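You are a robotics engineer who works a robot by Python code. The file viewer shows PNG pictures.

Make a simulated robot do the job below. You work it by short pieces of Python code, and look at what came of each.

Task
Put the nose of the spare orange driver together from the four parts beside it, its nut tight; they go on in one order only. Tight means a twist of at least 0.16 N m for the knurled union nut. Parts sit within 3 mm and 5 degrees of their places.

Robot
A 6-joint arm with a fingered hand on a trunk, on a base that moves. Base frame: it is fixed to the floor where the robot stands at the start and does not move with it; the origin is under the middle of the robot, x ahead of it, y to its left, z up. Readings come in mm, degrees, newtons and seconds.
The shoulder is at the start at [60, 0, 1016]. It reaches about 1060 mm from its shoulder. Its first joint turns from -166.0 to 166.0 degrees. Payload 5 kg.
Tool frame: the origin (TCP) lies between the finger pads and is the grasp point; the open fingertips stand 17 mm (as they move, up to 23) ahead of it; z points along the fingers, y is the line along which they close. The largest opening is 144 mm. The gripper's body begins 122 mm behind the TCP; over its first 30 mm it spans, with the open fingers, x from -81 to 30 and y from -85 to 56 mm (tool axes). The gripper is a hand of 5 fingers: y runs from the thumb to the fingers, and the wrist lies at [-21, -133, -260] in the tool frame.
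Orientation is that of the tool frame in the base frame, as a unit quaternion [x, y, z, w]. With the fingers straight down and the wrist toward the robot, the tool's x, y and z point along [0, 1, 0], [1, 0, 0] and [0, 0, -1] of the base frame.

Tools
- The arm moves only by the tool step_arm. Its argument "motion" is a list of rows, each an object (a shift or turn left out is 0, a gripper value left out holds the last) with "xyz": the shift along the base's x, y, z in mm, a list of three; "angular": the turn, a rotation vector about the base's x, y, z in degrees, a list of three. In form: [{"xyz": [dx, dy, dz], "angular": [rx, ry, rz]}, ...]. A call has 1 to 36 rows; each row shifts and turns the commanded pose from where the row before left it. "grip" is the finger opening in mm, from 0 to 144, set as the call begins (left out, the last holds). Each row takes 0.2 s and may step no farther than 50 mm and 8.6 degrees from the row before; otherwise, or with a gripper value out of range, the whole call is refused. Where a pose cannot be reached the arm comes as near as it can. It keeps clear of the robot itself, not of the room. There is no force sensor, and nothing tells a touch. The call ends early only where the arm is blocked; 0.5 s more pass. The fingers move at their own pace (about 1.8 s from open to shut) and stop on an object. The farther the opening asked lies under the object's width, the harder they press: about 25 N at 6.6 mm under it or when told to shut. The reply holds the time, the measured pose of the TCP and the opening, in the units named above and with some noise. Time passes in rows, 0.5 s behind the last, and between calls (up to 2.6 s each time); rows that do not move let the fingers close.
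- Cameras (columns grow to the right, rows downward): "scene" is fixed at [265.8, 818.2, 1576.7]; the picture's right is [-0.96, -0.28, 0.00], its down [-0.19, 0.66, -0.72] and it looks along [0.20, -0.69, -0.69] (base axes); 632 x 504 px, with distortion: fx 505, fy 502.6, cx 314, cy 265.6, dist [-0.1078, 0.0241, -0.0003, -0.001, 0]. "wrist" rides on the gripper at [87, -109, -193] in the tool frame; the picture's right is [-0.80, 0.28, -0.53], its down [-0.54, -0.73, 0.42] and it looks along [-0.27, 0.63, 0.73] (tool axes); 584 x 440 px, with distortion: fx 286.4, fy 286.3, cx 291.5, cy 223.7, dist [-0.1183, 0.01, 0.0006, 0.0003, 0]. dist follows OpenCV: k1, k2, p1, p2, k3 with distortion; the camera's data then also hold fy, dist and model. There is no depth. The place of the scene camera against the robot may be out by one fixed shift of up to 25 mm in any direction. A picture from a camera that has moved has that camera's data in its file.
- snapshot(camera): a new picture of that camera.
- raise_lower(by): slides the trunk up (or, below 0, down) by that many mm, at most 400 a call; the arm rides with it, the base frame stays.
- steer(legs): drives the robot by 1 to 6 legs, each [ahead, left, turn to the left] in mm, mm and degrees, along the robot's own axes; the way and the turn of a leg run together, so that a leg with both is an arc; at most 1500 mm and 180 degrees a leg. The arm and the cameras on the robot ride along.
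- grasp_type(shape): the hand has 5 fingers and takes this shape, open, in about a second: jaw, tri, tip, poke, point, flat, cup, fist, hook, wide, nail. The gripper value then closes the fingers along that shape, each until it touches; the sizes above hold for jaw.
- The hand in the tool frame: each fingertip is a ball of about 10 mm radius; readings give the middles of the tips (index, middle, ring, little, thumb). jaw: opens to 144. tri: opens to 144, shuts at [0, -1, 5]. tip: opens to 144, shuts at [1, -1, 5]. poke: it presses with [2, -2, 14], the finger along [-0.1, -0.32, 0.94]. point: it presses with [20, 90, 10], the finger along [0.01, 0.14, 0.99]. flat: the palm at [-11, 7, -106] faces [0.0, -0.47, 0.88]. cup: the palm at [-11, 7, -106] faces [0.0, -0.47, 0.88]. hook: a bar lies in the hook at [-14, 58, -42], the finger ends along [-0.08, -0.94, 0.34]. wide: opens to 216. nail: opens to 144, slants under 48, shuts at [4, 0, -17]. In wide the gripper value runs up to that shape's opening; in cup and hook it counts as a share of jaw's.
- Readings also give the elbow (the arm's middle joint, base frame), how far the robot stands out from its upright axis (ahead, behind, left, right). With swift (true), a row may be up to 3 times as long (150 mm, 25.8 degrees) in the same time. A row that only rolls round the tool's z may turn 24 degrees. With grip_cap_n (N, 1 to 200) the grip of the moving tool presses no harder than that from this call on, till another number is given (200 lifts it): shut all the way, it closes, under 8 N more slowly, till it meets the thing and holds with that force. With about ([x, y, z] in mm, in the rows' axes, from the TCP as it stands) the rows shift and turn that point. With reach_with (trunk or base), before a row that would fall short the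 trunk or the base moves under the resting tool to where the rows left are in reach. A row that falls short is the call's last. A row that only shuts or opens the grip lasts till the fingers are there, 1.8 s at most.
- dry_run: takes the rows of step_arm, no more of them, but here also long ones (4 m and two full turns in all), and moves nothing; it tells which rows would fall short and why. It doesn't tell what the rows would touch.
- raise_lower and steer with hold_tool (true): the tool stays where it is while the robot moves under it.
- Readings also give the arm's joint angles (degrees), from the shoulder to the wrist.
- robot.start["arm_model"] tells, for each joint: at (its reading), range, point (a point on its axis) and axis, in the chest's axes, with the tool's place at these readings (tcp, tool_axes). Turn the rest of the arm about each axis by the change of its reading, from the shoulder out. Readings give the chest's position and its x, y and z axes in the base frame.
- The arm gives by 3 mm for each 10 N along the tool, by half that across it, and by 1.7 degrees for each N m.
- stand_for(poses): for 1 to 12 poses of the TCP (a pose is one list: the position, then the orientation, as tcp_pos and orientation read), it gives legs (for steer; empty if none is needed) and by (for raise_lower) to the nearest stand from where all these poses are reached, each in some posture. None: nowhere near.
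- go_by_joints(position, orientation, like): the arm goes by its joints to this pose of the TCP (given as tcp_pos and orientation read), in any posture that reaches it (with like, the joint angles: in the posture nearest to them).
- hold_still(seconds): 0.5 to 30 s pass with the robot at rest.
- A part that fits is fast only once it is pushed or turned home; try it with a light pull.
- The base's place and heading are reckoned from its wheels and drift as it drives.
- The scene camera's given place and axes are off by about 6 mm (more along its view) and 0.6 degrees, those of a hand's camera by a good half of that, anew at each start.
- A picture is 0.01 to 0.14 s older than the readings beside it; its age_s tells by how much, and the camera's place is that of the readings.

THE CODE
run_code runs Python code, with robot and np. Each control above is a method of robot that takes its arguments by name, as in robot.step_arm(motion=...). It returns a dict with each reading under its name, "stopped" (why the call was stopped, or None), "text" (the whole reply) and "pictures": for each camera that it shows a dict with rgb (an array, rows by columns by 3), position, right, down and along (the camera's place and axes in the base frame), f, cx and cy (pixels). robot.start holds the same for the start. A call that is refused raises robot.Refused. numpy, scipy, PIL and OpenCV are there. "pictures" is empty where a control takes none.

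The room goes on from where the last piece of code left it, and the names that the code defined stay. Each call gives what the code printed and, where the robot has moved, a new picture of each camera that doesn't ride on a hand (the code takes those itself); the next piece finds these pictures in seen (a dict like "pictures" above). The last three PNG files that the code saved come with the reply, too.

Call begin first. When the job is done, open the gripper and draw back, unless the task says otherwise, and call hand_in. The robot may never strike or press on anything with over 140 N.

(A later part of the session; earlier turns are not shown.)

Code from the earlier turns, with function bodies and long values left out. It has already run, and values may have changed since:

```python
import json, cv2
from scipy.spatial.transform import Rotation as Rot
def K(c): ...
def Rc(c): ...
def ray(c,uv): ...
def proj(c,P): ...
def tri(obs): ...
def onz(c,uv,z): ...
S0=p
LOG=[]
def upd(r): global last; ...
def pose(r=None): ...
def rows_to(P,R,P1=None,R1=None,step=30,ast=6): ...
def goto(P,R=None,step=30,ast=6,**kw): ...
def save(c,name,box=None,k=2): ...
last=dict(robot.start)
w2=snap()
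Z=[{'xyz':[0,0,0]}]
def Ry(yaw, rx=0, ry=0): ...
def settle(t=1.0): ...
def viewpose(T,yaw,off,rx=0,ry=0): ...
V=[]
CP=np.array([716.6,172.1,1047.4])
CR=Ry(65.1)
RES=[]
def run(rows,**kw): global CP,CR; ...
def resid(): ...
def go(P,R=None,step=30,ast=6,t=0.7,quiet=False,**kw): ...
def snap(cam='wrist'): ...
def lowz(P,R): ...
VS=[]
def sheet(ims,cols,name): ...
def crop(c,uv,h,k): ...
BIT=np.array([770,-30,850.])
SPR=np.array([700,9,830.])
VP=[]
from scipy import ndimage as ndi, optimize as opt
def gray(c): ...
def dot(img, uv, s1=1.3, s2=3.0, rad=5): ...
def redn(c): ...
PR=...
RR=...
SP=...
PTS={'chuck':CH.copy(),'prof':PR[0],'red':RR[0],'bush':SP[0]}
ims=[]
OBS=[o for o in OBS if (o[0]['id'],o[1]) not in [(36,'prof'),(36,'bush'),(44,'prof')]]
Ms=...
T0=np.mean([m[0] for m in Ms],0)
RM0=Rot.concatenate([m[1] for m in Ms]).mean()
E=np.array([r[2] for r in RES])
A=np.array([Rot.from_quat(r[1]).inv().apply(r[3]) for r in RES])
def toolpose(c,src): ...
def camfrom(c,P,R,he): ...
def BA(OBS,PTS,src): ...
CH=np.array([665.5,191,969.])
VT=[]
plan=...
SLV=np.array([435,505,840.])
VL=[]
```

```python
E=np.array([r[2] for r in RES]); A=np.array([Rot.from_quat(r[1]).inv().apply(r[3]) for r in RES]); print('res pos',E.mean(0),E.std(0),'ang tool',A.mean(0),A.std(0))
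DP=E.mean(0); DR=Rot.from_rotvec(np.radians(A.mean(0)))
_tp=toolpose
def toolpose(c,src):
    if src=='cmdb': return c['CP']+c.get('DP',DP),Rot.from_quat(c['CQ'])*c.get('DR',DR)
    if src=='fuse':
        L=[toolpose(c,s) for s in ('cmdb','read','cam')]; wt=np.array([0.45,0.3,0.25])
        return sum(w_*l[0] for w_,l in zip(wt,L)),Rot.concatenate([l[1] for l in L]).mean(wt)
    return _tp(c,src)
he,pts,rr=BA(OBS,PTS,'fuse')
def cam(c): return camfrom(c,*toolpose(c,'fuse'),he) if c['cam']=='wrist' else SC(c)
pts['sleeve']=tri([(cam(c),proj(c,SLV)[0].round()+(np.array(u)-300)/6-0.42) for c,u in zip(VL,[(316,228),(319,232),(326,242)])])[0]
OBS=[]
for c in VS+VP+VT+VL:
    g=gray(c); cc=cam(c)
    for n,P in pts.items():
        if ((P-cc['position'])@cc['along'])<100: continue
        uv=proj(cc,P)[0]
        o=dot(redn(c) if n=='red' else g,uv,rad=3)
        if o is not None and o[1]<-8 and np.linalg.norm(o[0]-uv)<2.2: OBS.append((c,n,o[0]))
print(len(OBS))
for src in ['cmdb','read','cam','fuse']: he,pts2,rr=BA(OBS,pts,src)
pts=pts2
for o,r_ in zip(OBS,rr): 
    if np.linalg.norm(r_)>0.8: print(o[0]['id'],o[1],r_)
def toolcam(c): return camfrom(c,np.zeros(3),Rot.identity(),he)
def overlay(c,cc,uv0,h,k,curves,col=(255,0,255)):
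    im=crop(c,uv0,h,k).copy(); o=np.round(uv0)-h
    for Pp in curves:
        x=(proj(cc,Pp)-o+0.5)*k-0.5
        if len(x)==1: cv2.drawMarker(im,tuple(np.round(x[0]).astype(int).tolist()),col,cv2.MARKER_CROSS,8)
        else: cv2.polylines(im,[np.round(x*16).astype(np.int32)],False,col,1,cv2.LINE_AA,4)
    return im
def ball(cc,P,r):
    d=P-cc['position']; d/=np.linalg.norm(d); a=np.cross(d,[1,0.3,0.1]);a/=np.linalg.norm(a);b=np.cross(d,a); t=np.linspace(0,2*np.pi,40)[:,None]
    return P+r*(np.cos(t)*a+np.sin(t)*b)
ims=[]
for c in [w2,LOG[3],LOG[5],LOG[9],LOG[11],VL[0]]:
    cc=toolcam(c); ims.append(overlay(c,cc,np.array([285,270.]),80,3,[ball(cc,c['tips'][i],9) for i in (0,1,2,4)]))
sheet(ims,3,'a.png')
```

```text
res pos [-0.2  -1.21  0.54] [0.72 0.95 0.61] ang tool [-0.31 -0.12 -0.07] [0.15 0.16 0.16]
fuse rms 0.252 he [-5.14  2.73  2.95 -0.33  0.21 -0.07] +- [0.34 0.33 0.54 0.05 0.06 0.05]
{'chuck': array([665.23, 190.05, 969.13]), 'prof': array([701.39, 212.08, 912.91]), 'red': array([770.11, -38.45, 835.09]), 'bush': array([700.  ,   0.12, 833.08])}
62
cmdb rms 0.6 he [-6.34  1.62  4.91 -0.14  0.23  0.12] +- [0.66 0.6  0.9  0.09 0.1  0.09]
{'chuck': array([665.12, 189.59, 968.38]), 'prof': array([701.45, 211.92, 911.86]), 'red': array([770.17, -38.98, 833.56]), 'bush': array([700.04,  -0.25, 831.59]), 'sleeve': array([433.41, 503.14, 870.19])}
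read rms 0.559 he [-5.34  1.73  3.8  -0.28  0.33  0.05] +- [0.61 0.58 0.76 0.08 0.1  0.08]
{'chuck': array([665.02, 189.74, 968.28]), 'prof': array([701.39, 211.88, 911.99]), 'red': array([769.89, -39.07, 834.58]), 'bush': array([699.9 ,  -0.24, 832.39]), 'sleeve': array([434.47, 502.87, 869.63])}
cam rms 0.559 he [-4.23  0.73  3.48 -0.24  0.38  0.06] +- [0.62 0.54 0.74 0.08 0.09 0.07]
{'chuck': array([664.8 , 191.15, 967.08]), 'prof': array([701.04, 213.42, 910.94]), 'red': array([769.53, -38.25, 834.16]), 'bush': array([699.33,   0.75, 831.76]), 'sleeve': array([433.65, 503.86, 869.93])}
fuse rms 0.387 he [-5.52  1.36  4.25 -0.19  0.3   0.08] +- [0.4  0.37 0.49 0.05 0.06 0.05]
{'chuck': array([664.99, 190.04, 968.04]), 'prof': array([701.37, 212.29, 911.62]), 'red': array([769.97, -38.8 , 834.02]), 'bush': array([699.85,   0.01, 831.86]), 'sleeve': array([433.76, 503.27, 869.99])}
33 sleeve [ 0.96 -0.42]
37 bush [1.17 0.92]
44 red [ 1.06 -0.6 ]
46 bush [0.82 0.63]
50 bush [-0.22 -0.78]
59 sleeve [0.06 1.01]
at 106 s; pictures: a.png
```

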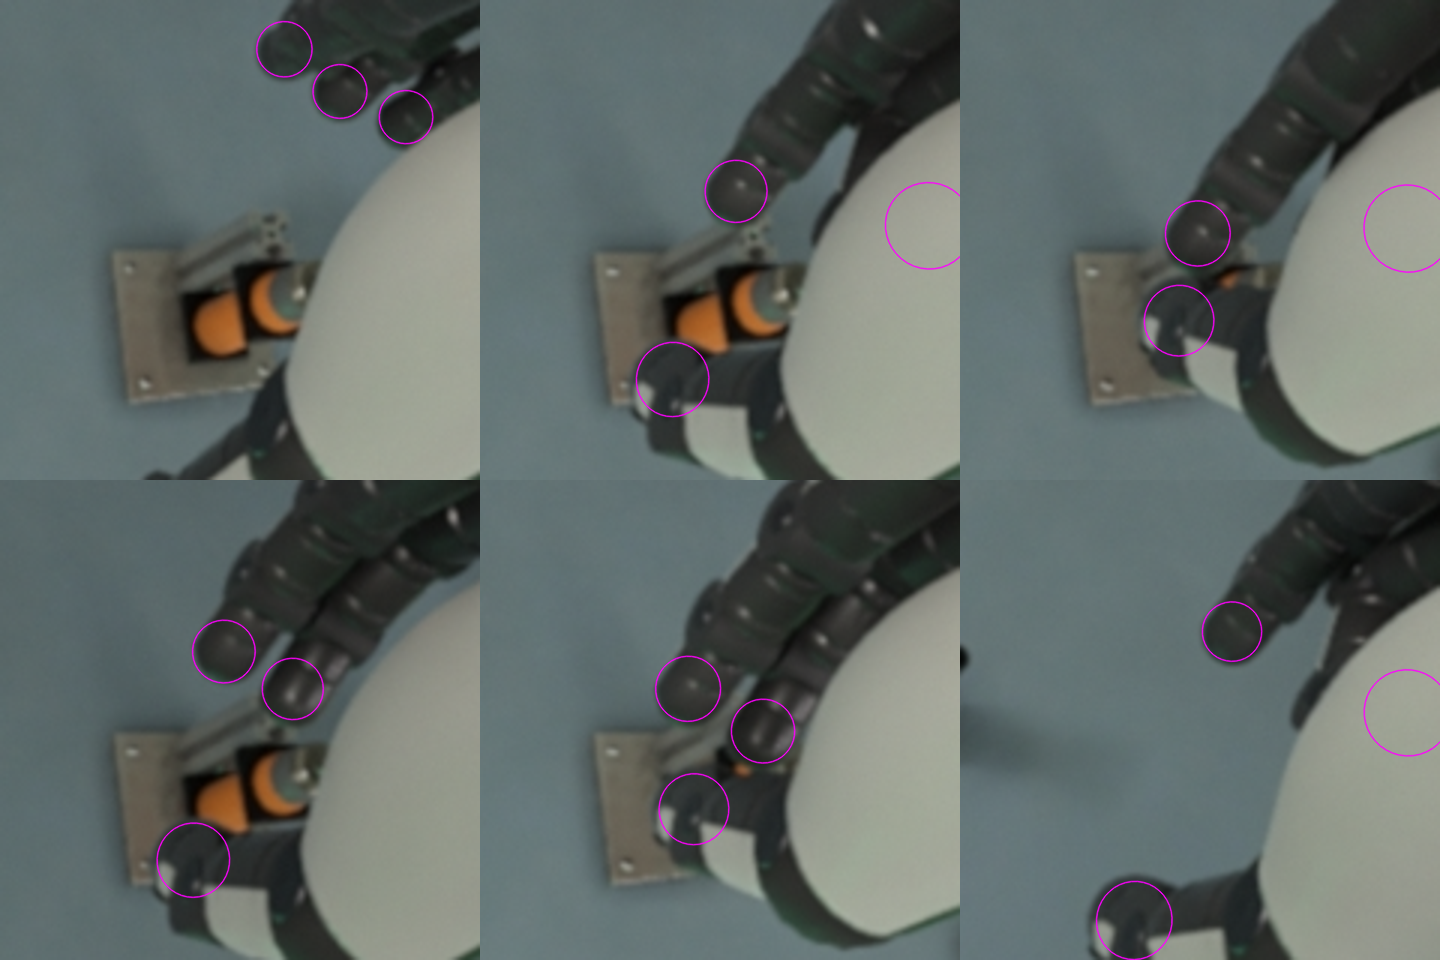

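```python
S0=dict(S0); S0['cam']='scene'
g=gray(S0)
so={}
for n,uv in [('chuck',(188.6,233)),('prof',(171.3,259.3)),('bush',(222.3,223)),('sleeve',(250.7,446.6))]:
    so[n]=dot(g,uv,s1=0.8,s2=2,rad=3)[0]
so['red']=dot(redn(S0),(201.3,207.3),s1=0.8,s2=2,rad=3)[0]; print(so)
def SCx(c,x):
    M=(Rot.from_matrix(Rc(S0))*Rot.from_rotvec(np.radians(x[3:6]))).as_matrix()
    d=dict(c); d.update(position=np.array(S0['position'])+x[:3],right=M[:,0],down=M[:,1],along=M[:,2]); return d
def f(x):
    cc=SCx(S0,x); return np.r_[np.concatenate([proj(cc,pts[n])[0]-so[n] for n in so])/0.3,x[:3]/20,x[3:]/0.6]
s=opt.least_squares(f,np.zeros(6)); scx=s.x; print(scx,s.fun*0.3)
def SC(c): return SCx(c,scx)
def circ(ax,z,r,n=48):
    t=np.linspace(0,2*np.pi,n); return np.c_[ax[0]+r*np.cos(t),ax[1]+r*np.sin(t),np.full(n,z)]
def rev(ax,prof): return [circ(ax,z,r) for z,r in prof]
def show(views,ax,zc,prof,mm,name,cols=3,px=480,extra=[]):
    ims=[]
    for c in views:
        cc=cam(c); P=np.array([ax[0],ax[1],zc]); d=(P-cc['position'])@cc['along']; h=max(6,int(mm*cc['f']/d)); k=max(1,int(round(px/2/h)))
        im=overlay(c,cc,proj(cc,P)[0],h,k,rev(ax,prof)+extra); ims.append(cv2.resize(im,(px,px),interpolation=cv2.INTER_AREA))
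    sheet(ims,cols,name)
def unroll(c,ax,z0,z1,hw,k=8):
    # picture resampled on the upright plane through the axis that faces the camera
    cc=cam(c); d=np.array([ax[0],ax[1],0])-cc['position']; d[2]=0; d/=np.linalg.norm(d); a=np.array([d[1],-d[0],0])
    xs=np.arange(-hw,hw,1/k); zs=np.arange(z1,z0,-1/k); X,Zz=np.meshgrid(xs,zs)
    P=np.array([ax[0],ax[1],0])+X.reshape(-1,1)*a+Zz.reshape(-1,1)*np.array([0,0,1.])
    uv=proj(cc,P).reshape(*X.shape,2).astype(np.float32)
    im=cv2.remap(c['rgb'],uv[...,0],uv[...,1],cv2.INTER_CUBIC)
    for z in range(int(np.ceil(z0/10))*10,int(z1),10):
        y=int((z1-z)*k); cv2.line(im,(0,y),(12,y),(255,255,0)); cv2.putText(im,str(z),(14,y+4),0,0.4,(255,255,0))
    for x in range(-int(hw/5)*5,int(hw),5):
        xx=int((x+hw)*k); cv2.line(im,(xx,0),(xx,14 if x else 30),(255,255,0))
    return im
AX=pts['chuck'][:2]
show([S0,VT[2],VT[1],VS[3],VS[5],VS[4]],AX,950,[(968,7),(968,3.5),(950,16),(940,16)],45,'a.png')
sheet([unroll(c,pts['red'],800,890,20) for c in (S0,VP[5],VP[6],VP[7])],4,'b.png')
```

```text
{'chuck': array([188.57, 232.61]), 'prof': array([171.21, 259.12]), 'bush': array([222.07, 222.96]), 'sleeve': array([251.44, 446.09]), 'red': array([201.22, 207.15])}
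[-12.75 -20.52 -13.21  -0.51   0.18   0.5 ] [ 0.07 -0.13  0.14  0.05 -0.08 -0.03 -0.06  0.03 -0.07  0.09 -0.19 -0.31
 -0.2  -0.26  0.09  0.25]
at 106 s; pictures: a.png, b.png
```

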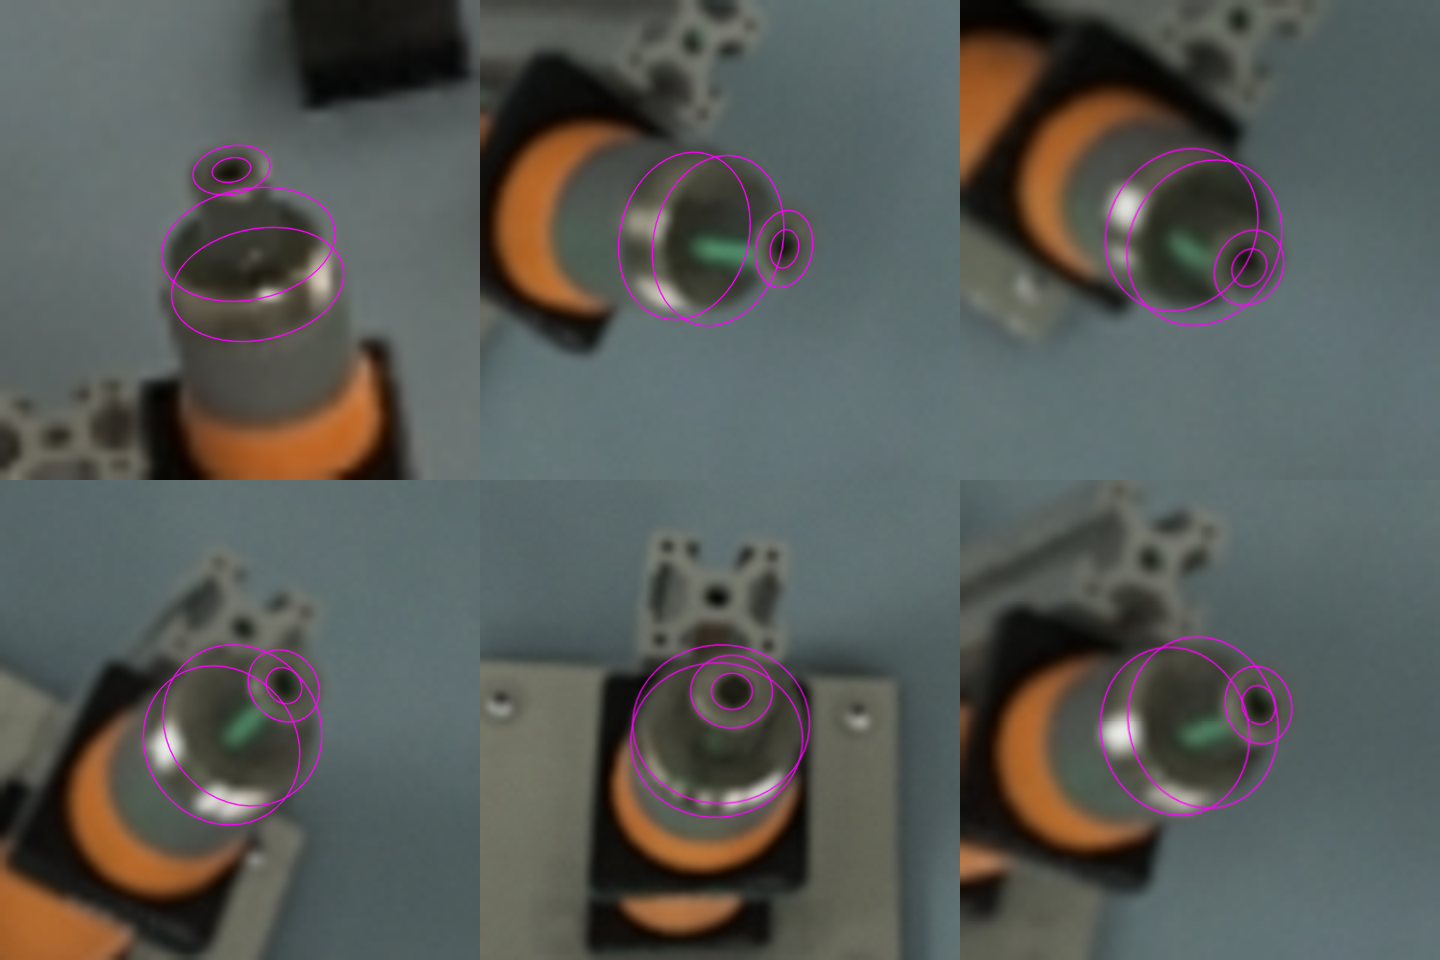

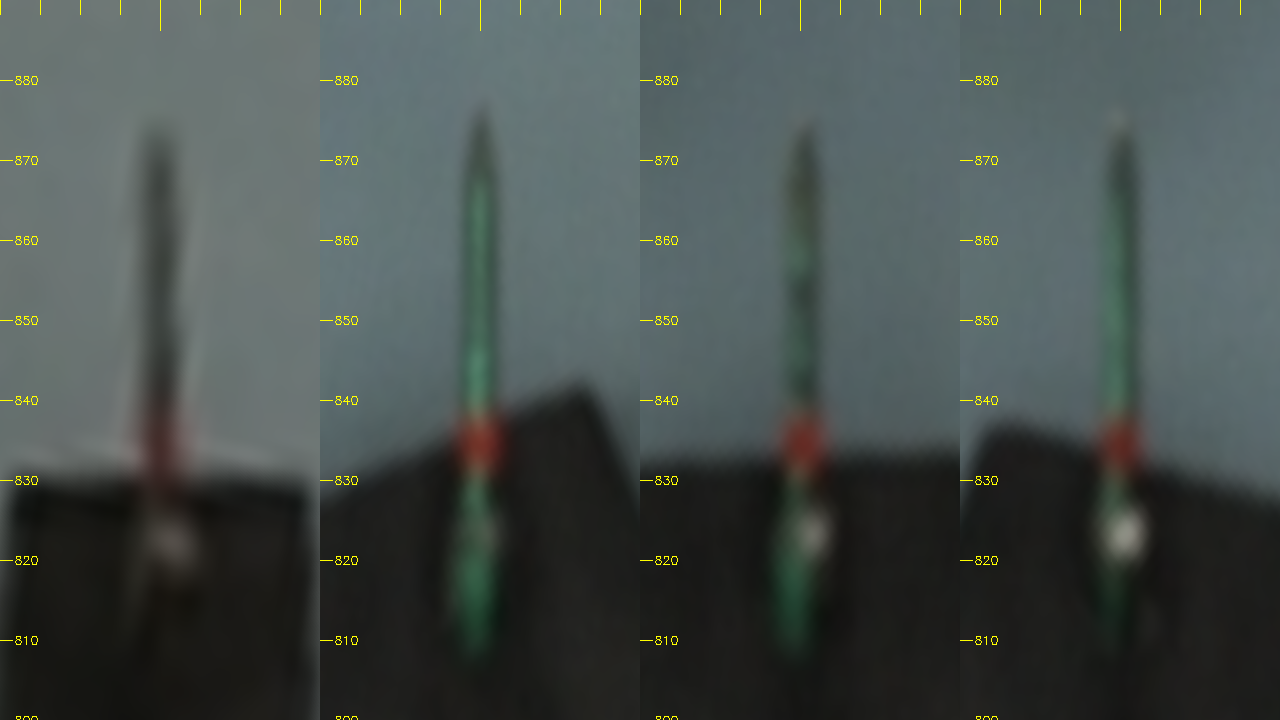

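```python
show([S0,VP[7],VP[6],VP[5],VP[0],VP[4]],pts['bush'],818,[(832,9),(832,2.5),(800,9)],28,'a.png')
show([S0,VL[0],VL[1],VL[2],V[2],w2 if 'CP' in w2 else VS[1]][:4],pts['sleeve'],835,[(870,5),(845,5),(832,12),(802,14),(800,14)],45,'b.png',cols=2,px=600)
NUT=tri([(cam(c),proj(c,np.array([686,-104,815.]))[0].round()+(np.array(u)-180)/6-0.42) for c,u in zip([VP[0],VP[2],VP[5],VP[7],VP[3]],[(191,180),(143,217),(194,185),(161,204),(197,160)])]); print(NUT); NUT=NUT[0]
show([S0,VP[7],VP[6],VP[5],VP[0],VP[3]],NUT,808,[(NUT[2],19),(NUT[2],12.5),(800,19)],28,'c.png')
```

```text
(array([ 687.2 , -112.07,  814.3 ]), [0.6, 0.8, 0.1, 0.3, 0.2])
at 106 s; pictures: a.png, b.png, c.png
```

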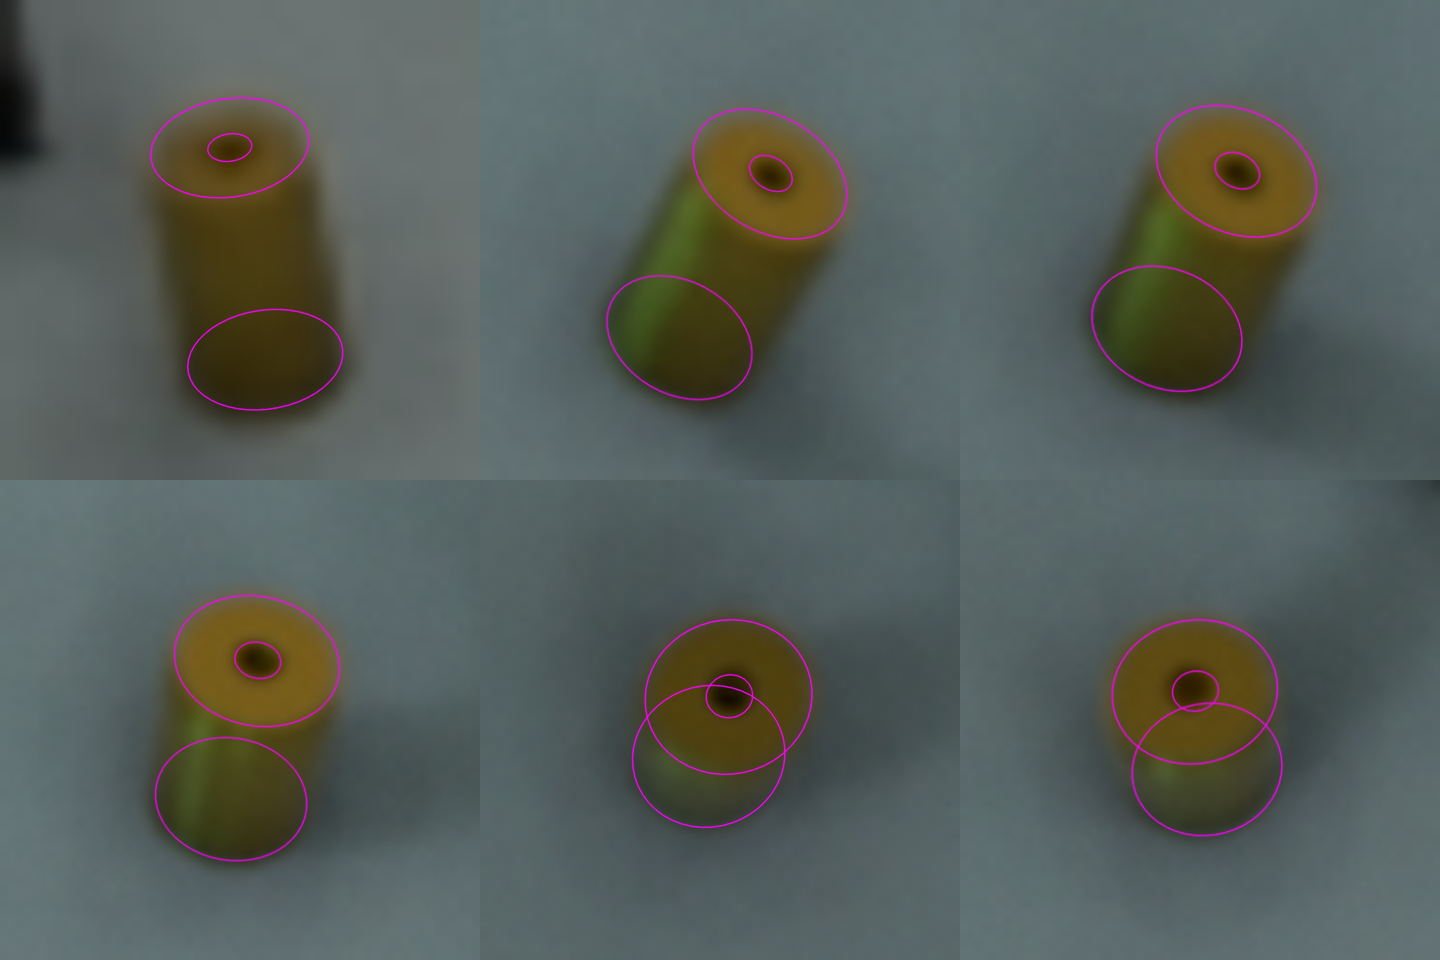

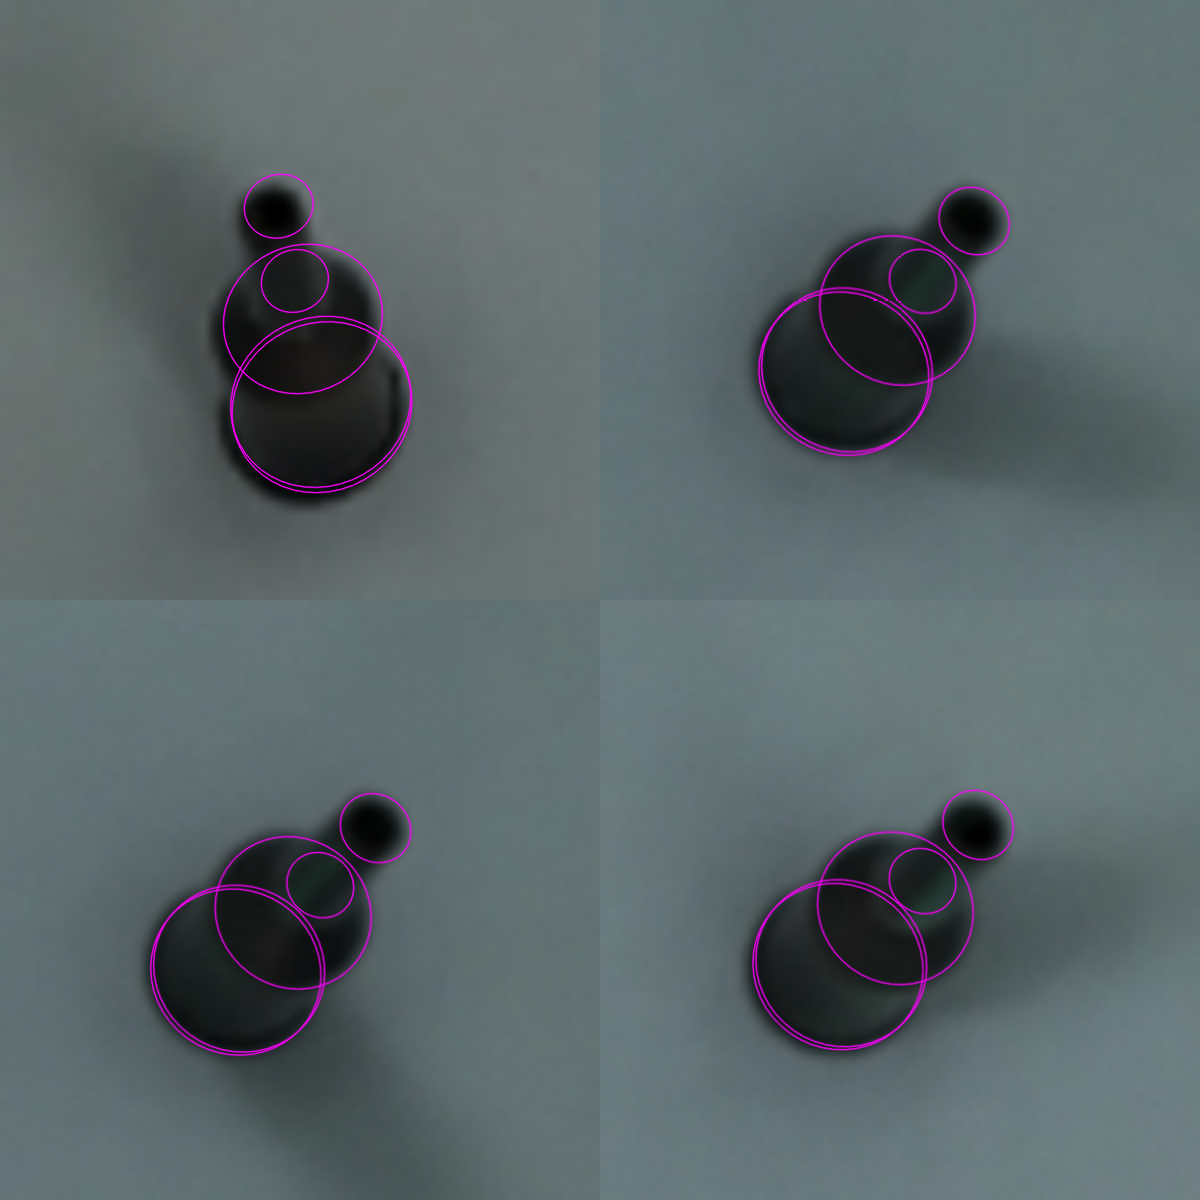

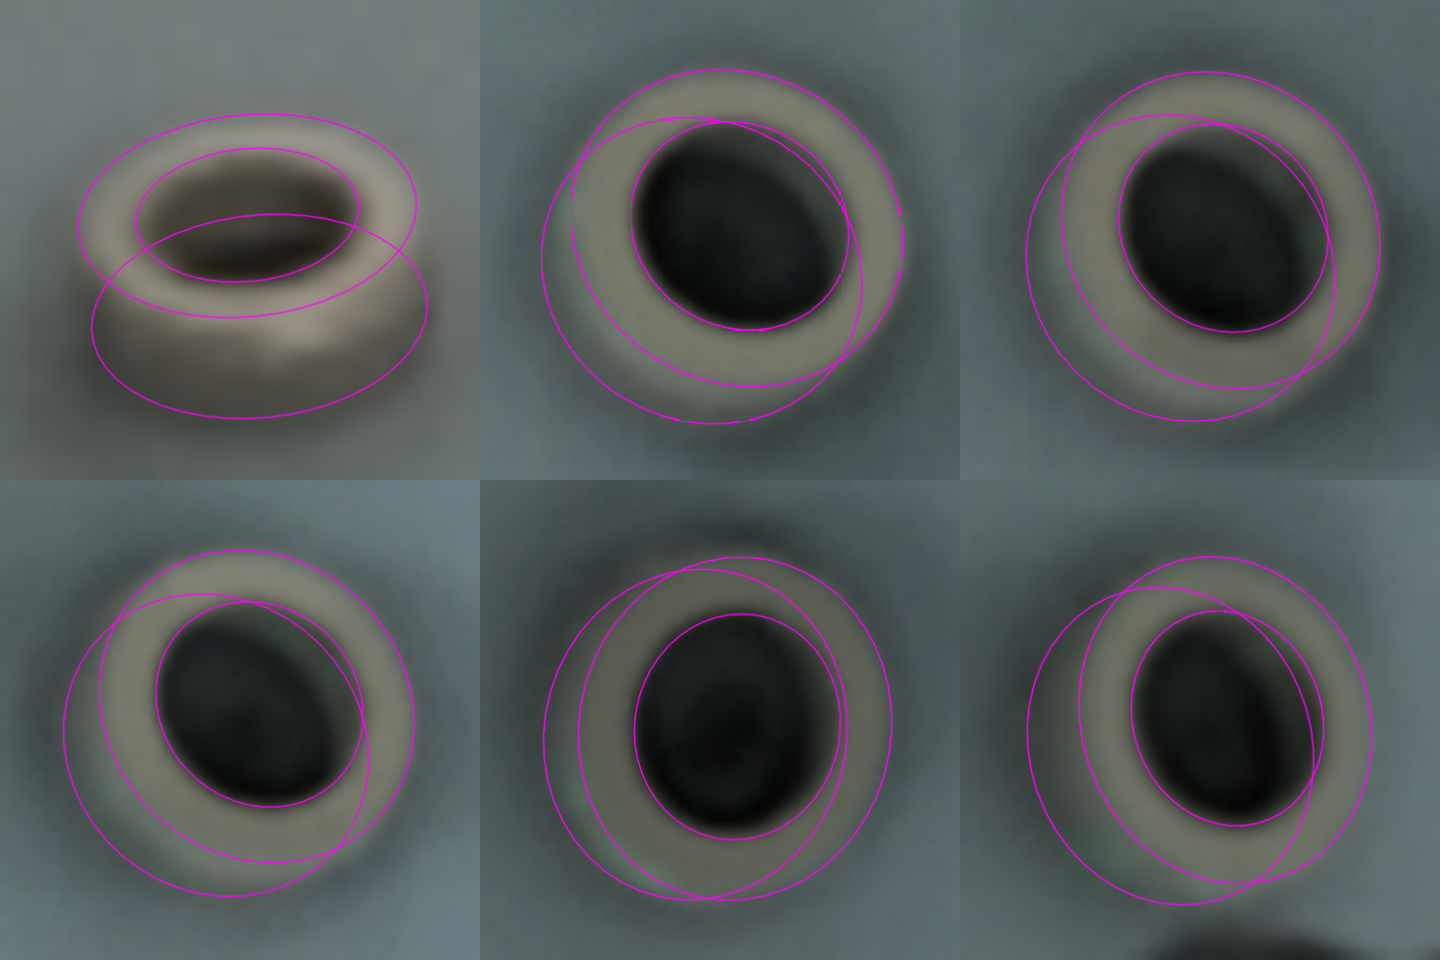

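```python
CH=pts['chuck'].copy()
def campose(C,yaw,rx=0,ry=0):
    R=Ry(yaw,rx,ry); return np.array(C)-R.apply(T0+he[:3]),R
def clear_driver(P,R):
    g=np.array([[x,y,z] for x in np.linspace(-82,34,7) for y in np.linspace(-94,91,10) for z in np.linspace(-184,16,11)])
    W=R.apply(g)+P
    d1=np.hypot(np.maximum(np.linalg.norm(W[:,:2]-CH[:2],axis=1)-30,0),np.maximum(W[:,2]-970,0)).min()
    d2=np.hypot(np.maximum(np.linalg.norm(W[:,:2]-pts['prof'][:2],axis=1)-22,0),np.maximum(W[:,2]-914,0)).min()
    return round(d1),round(d2),round(W[:,2].min())
for h in (170,130,100):
    P,R=campose(CH+[0,0,h],30,20,0); print(P,clear_driver(P,R))
go([480,400,1100],Ry(20))
P,R=campose(CH+[0,0,260],30,20,0)
go(P,R)
VC=[]
for h in (150,105):
    P,R=campose(CH+[0,0,h],30,20,0); print(robot.dry_run(motion=rows_to(P,R,CP,CR))['text'][:100])
    go(P,R,step=20); VC.append(snap())
save(VC[-1],'a.png')
```

```text
[738.08 137.53 924.65] (18, 27, 878)
[738.08 137.53 884.65] (18, 27, 838)
[738.08 137.53 854.65] (18, 27, 808)
cmd [ 480.  400. 1100.] res [ 0.  -0.5  2. ] [-0.2  -0.28  0.04] open 68.7
cmd [ 738.08  137.53 1014.65] res [1.42 0.97 0.65] [ 0.02 -0.29 -0.13] open 68.7
every row is in reach
fingertips at the last pose, as now bent (base frame): [[774.0, 157.0, 885.0],
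cmd [738.08 137.53 904.65] res [ 2.02 -0.63  0.15] [-0.03 -0.37 -0.02] open 68.7
every row is in reach
fingertips at the last pose, as now bent (base frame): [[774.0, 157.0, 840.0],
cmd [738.08 137.53 859.65] res [ 0.82 -1.03  1.65] [-0.05 -0.37 -0.17] open 68.7
at 117 s; pictures: scene, a.png
```

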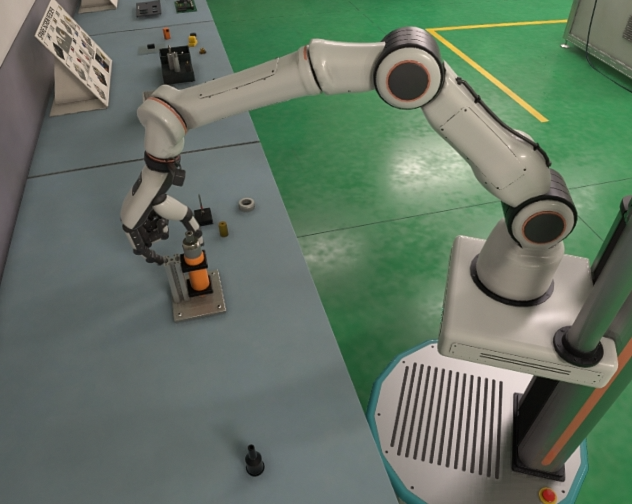

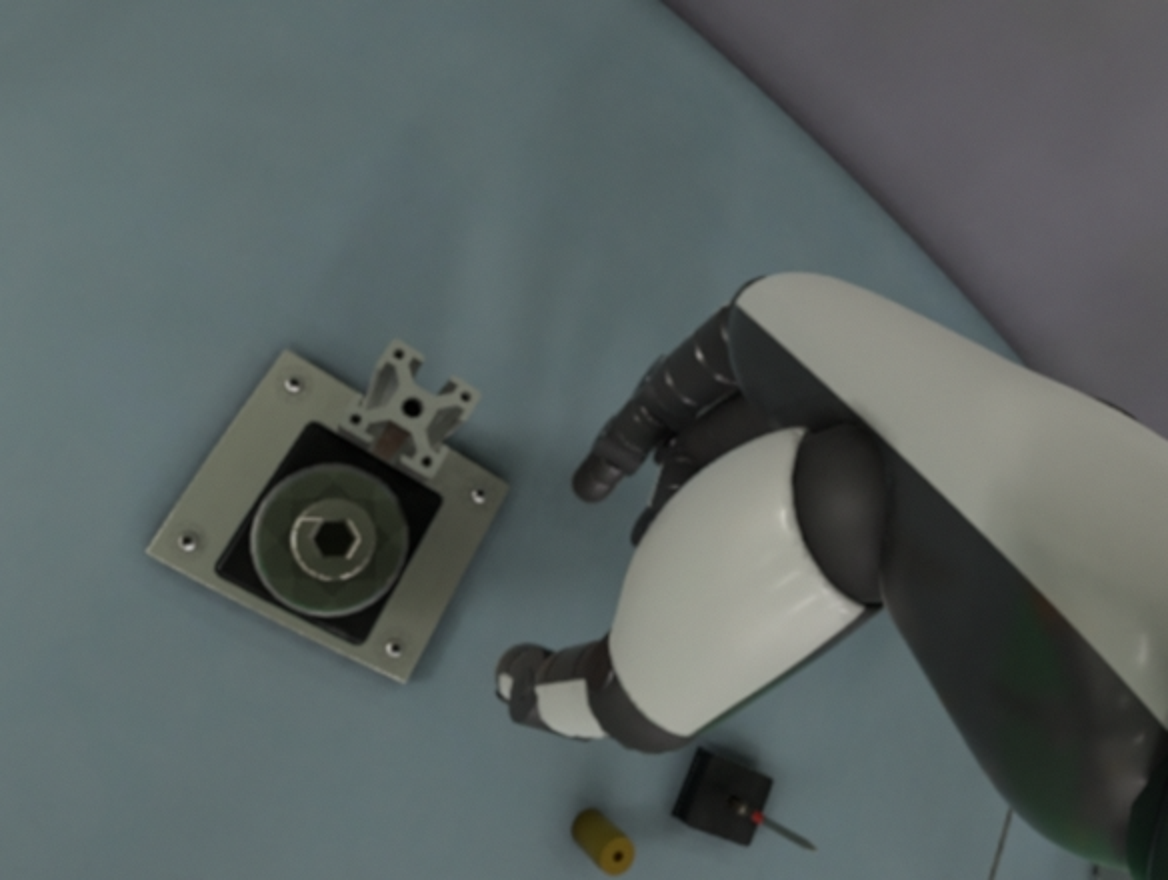

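```python
go(CP+[0,0,200],step=25)
def rectify(c,C,hw,k=20):
    cc=cam(c); xs=np.arange(-hw,hw,1/k)+0.5/k; X,Y=np.meshgrid(xs,-xs)
    P=np.c_[C[0]+X.ravel(),C[1]+Y.ravel(),np.full(X.size,C[2])]
    uv=proj(cc,P).reshape(*X.shape,2).astype(np.float32)
    return cv2.remap(c['rgb'],uv[...,0],uv[...,1],cv2.INTER_CUBIC)
ims=[np.clip(rectify(c,CH,12,25)*1.8,0,255).astype(np.uint8) for c in VC]
sheet(ims,2,'a.png')
def hexfit(im,hw,k):
    g=im.astype(float).mean(2); n=g.shape[0]; xs=(np.arange(n)+0.5)/k-hw; X,Y=np.meshgrid(xs,-xs); m=np.hypot(X,Y)<5.8
    X=X[m][::5];Y=Y[m][::5];G=g[m][::5]
    def f(x):
        d=np.max([(X-x[0])*np.cos(x[2]+i*np.pi/3)+(Y-x[1])*np.sin(x[2]+i*np.pi/3) for i in range(6)],0)
        return x[4]+x[5]/(1+np.exp(-(d-x[3])/0.25))-G
    b=min((opt.least_squares(f,[0,0,a,3.3,30,100],loss='soft_l1',f_scale=10) for a in (0,0.35,0.7)),key=lambda s:s.cost)
    return b.x[:2],np.degrees(b.x[2])%60,b.x[3]*2
for im in ims: print(hexfit(im,12,25))
d=pts['prof']-CH; print('stand heading',np.degrees(np.arctan2(d[1],d[0])))
ims=[np.clip(rectify(c,np.r_[pts['red'][:2],814],30,8)*3.0,0,255).astype(np.uint8) for c in [VP[0],VP[2],VP[3],VP[4],VP[7],VC[1]]]
sheet(ims,3,'b.png')
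```

```text
cmd [ 738.08  137.53 1059.65] res [0.62 0.27 0.95] [-0.05 -0.37 -0.17] open 68.7
(array([ 0.15, -0.93]), np.float64(0.37617139850064113), np.float64(5.616594205235746))
(array([ 0.41, -1.21]), np.float64(1.7408933870386178), np.float64(5.865886227254043))
stand heading 31.446920264749192
at 120 s; pictures: scene, a.png, b.png
```

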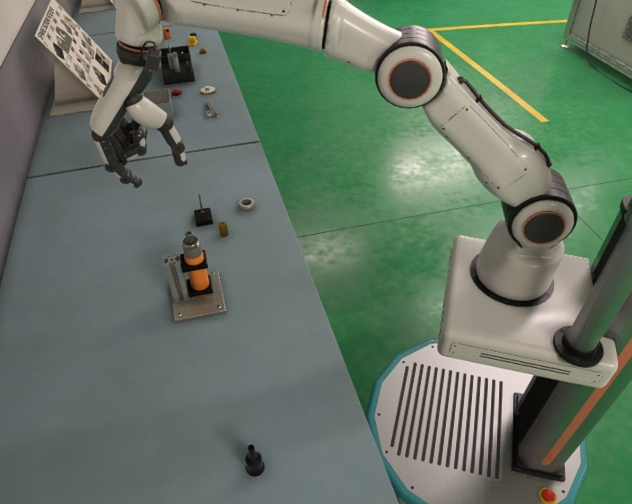

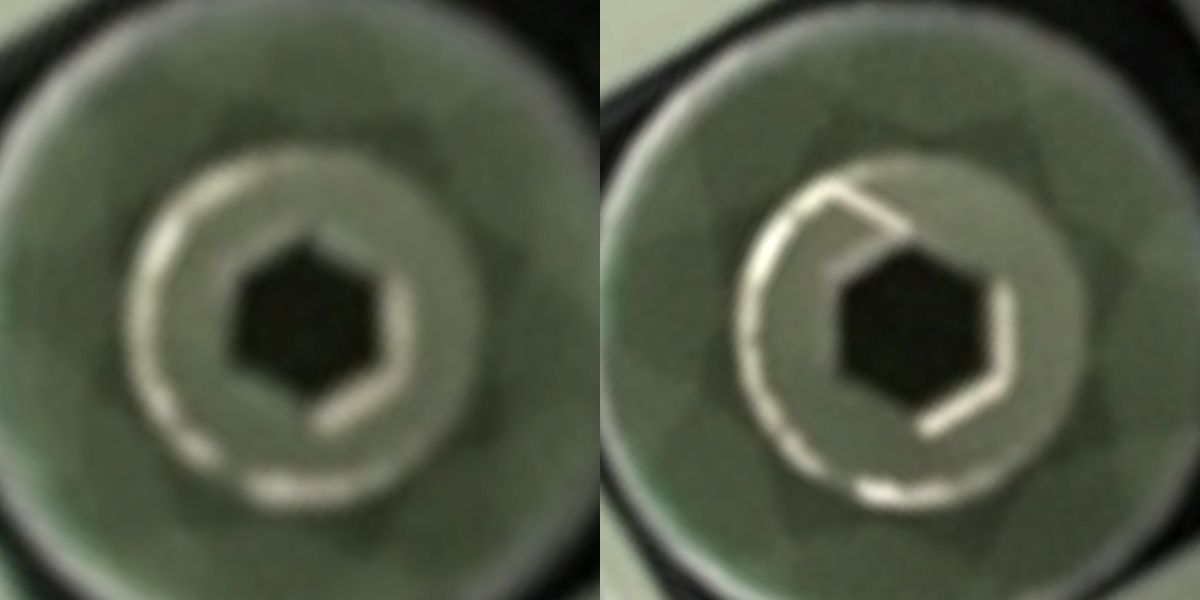

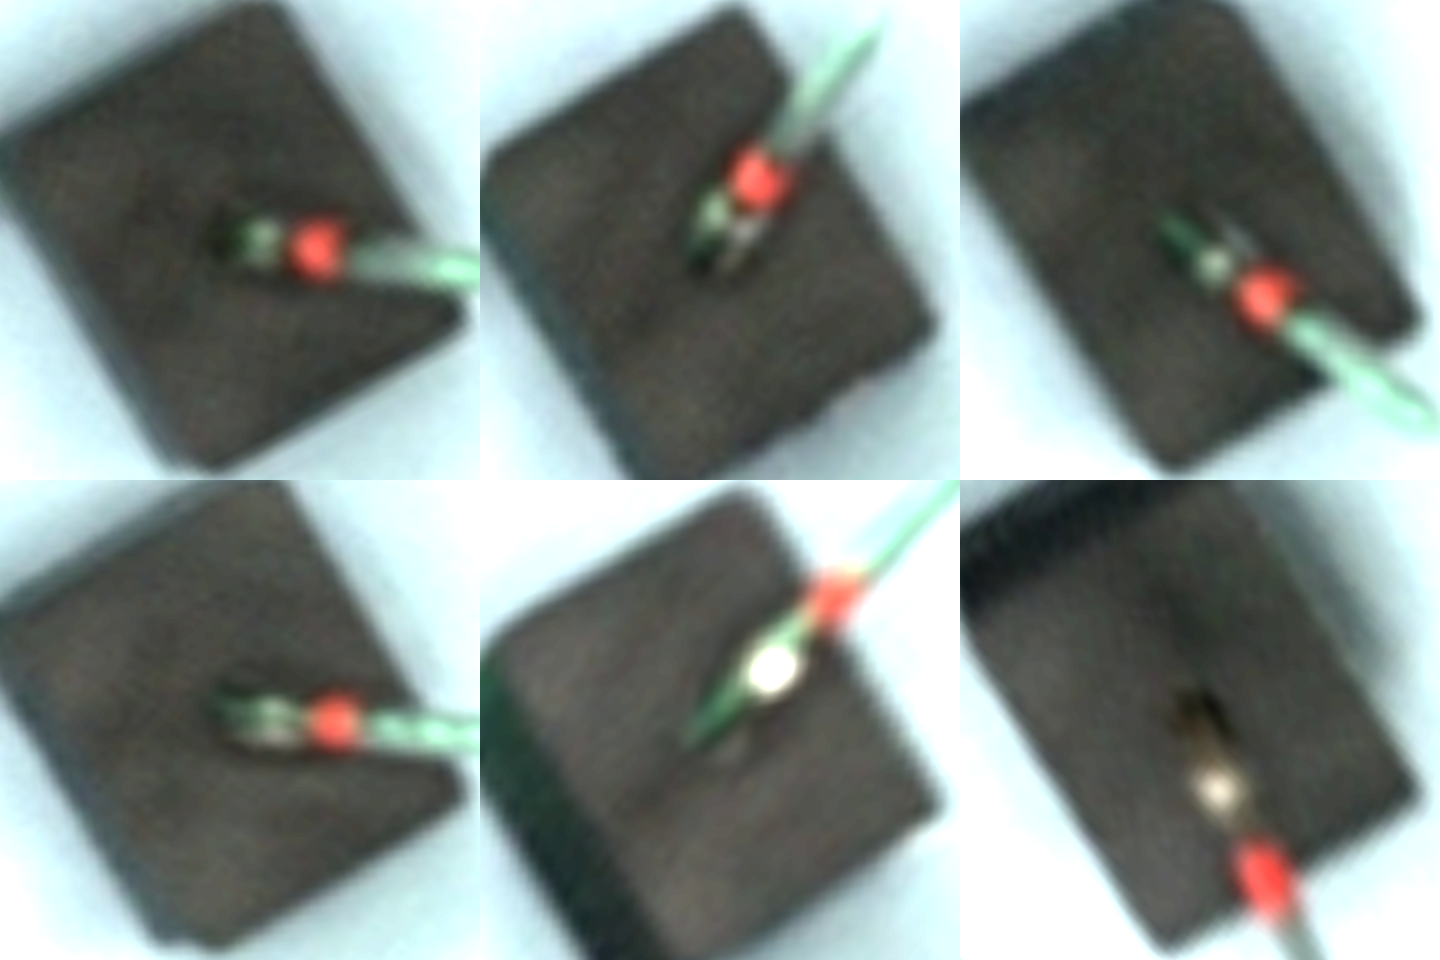

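```python
for c,im,o in zip(VC,ims,[(0.15,-0.93),(0.41,-1.21)]):
    cc=cam(c); OBS.append((c,'chuck',proj(cc,CH+[o[0],o[1],0])[0]))
    d=dot(gray(c),proj(cc,pts['prof'])[0],s1=2.5,s2=5,rad=5); OBS.append((c,'prof',d[0]))
    for n in ('red','bush'):
        d=dot(redn(c) if n=='red' else gray(c),proj(cc,pts[n])[0],rad=3)
        if d is not None and d[1]<-8: OBS.append((c,n,d[0]))
OBS=[o for o in OBS if (o[0]['id'],o[1]) not in [(33,'sleeve'),(37,'bush')]]
he,pts,rr=BA(OBS,pts,'fuse')
for o,r_ in list(zip(OBS,rr))[-7:]: print(o[0]['id'],o[1],r_)
CH=pts['chuck'].copy()
def gotrue(Pt,Rt,off=(0,0,0),**kw):
    # bring the tool point 'off' to Pt, with the true tool axes Rt
    go(np.array(Pt)-Rt.apply(off)-DP,Rt*DR.inv(),**kw)
RB=Ry(50,-4.5,0); PIN=np.array([1.1,-0.4,4.0])
B=pts['red'].copy()
gotrue([B[0],B[1],1040],RB,PIN)
run(Z*3,grip=30)
gotrue([B[0],B[1],900],RB,PIN,step=20)
c=snap(); s_=snap('scene'); print(last['fingertips'])
cc=cam(c)
line=[np.array([[B[0],B[1],z] for z in (800,875)])]
sheet([overlay(c,cc,proj(cc,[B[0],B[1],860])[0],50,7,line),overlay(s_,cam(s_),proj(cam(s_),[B[0],B[1],860])[0],50,7,line)],2,'a.png')
```

```text
fuse rms 0.383 he [-4.32  2.06  3.77 -0.35  0.4  -0.02] +- [0.22 0.24 0.36 0.03 0.04 0.04]
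{'chuck': array([665.35, 190.05, 967.99]), 'prof': array([701.4 , 212.12, 911.77]), 'red': array([769.67, -38.76, 835.04]), 'bush': array([699.75,  -0.06, 832.72]), 'sleeve': array([433.95, 503.72, 870.12])}
61 chuck [ 0.11 -0.15]
61 prof [ 0.2 -0.3]
61 red [-0.37  0.25]
61 bush [-0.26  0.39]
62 chuck [-0.7  -0.14]
62 prof [-0.01 -0.47]
62 red [-0.26 -0.3 ]
cmd [ 770.77  -38.19 1043.48] res [ 1.03 -1.01  0.92] [ 0.07 -0.21 -0.07] open 68.7
cmd [770.77 -38.19 903.48] res [ 1.13 -1.31  1.72] [ 0.07 -0.21 -0.07] open 26.3
[[-0.1, 24.8, 6.1], [-11.1, -5.2, -67.3], [-34.9, -10.0, -77.2], [-51.7, -12.0, -86.3], [0.1, -25.6, 5.1]]
at 127 s; pictures: scene, a.png
```

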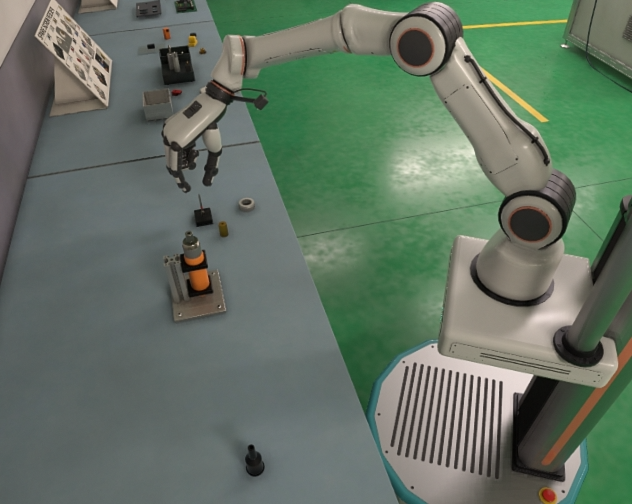

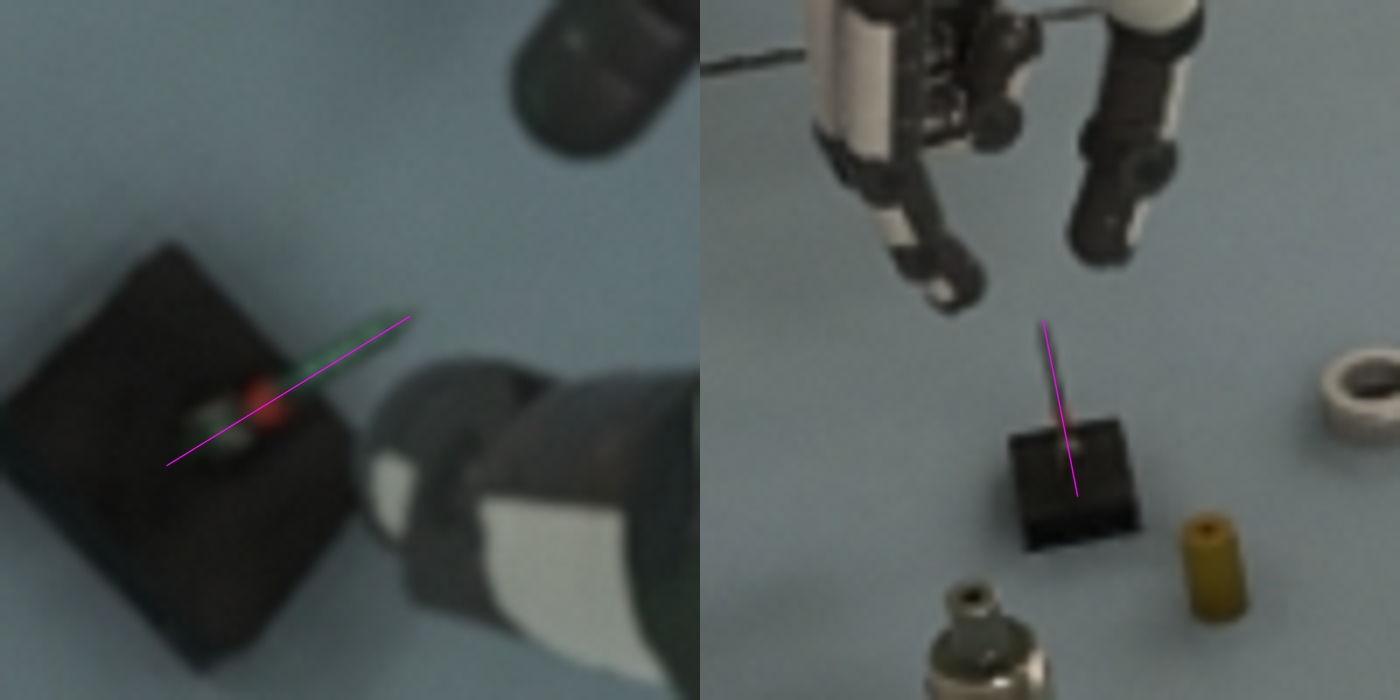

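```python
for g_ in (20,14,10,6,2,0,6,14,24):
    r=run(Z*3,grip=g_); t=np.array(r['fingertips']); print(g_,r['opening'],t[0],t[4],np.linalg.norm(t[0]-t[4]).round(1))
def localbias(n=6,amp=(0,0,0.8)):
    Es=[];As=[];cs=[]
    for i in range(n):
        run([{'xyz':(np.array(amp)*(1 if i%2==0 else -1)).tolist()}]+Z); c=snap(); cs.append(c)
        for src in ('read','cam'):
            P,R=toolpose(c,src); Es.append(P-CP); As.append(np.degrees((CR.inv()*R).as_rotvec()))
    Es=np.array(Es);As=np.array(As); print('bias',Es.mean(0),'sd',Es.std(0),'ang',As.mean(0),As.std(0),'read',Es[::2].mean(0),'cam',Es[1::2].mean(0))
    return Es.mean(0),Rot.from_rotvec(np.radians(As.mean(0))),cs
e,a,cs=localbias(8)
```

```text
20 17.7 [ 1.1 20.1  5.4] [ -0.4 -20.5   4.3] 40.6
14 13.9 [ 1.  16.3  5.8] [  0.2 -17.6   3.7] 34.0
10 10.4 [ 2.3 12.9  5. ] [ -0.1 -13.2   2.8] 26.3
6 7.5 [3.  9.4 4.2] [ 1.  -9.3  2.7] 18.9
2 0.0 [3.7 6.1 5.5] [ 0.2 -7.5  4.2] 14.1
0 0.0 [3.7 6.1 5.5] [ 0.2 -7.5  4.2] 14.1
6 7.2 [ 1.5 13.1  5.9] [  0.2 -14.1   3.8] 27.3
14 13.9 [ 0.6 15.6  6.3] [ -0.4 -17.8   3.8] 33.5
24 24.7 [ 0.6 22.2  5.6] [ -0.3 -22.3   4.4] 44.5
bias [ 0.2  -0.52  2.08] sd [0.39 0.36 0.56] ang [-0.22 -0.14  0.03] [0.03 0.03 0.05] read [ 0.48 -0.66  2.23] cam [-0.08 -0.38  1.92]
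at 146 s; pictures: scene
```

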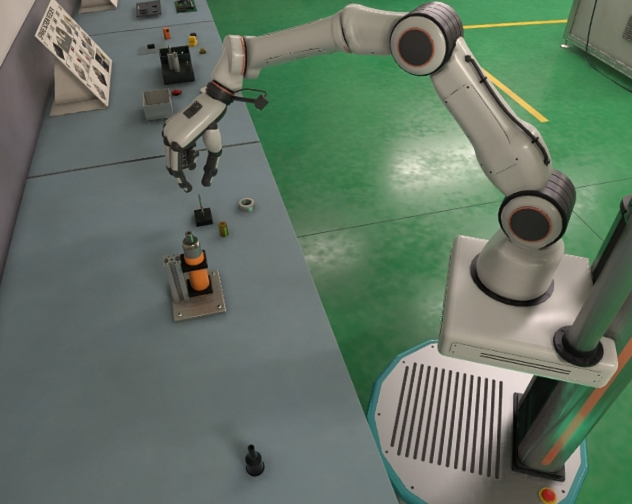

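```python
DP=np.array([0.2,-0.5,1.8]); DR=a
for c in LOG[:-8]:
    c.setdefault('DP',np.array([-0.2,-1.21,0.54])); c.setdefault('DR',Rot.from_rotvec(np.radians([-0.31,-0.12,-0.07])))
for c in LOG[-8:]: c['DP']=DP.copy(); c['DR']=DR
_snap=snap
def snap(cam='wrist'):
    c=_snap(cam); c['DP']=DP.copy(); c['DR']=DR; return c
PIN=np.array([1.3,-0.2,4.1])
# where is the red ring in the last 8 pictures
ds=[]
for c in cs:
    cc=cam(c); d=dot(redn(c),proj(cc,B)[0],rad=3); ds.append(onz(cc,d[0],B[2])-B)
print(np.mean(ds,0),np.std(ds,0))
gotrue([B[0],B[1],851],RB,PIN,step=8)
c=snap(); s_=snap('scene'); cc=cam(c); Pt,Rt=toolpose(c,'fuse')
print('bit in tool',Rt.inv().apply(np.array([B[0],B[1],851])-Pt))
sheet([overlay(c,cc,proj(cc,[B[0],B[1],850])[0],50,7,line),overlay(s_,cam(s_),proj(cam(s_),[B[0],B[1],850])[0],35,10,line+[ball(cam(s_),Pt+Rt.apply(c['tips'][i]),9.5) for i in (0,4)])],2,'a.png')
```

```text
[0.01 0.13 0.  ] [0.12 0.24 0.  ]
cmd [770.38 -39.19 853.3 ] res [-0.28  0.29  2.5 ] [ 0.   -0.16 -0.17] open 25.0
bit in tool [ 0.88 -0.24  4.28]
at 149 s; pictures: scene, a.png
```

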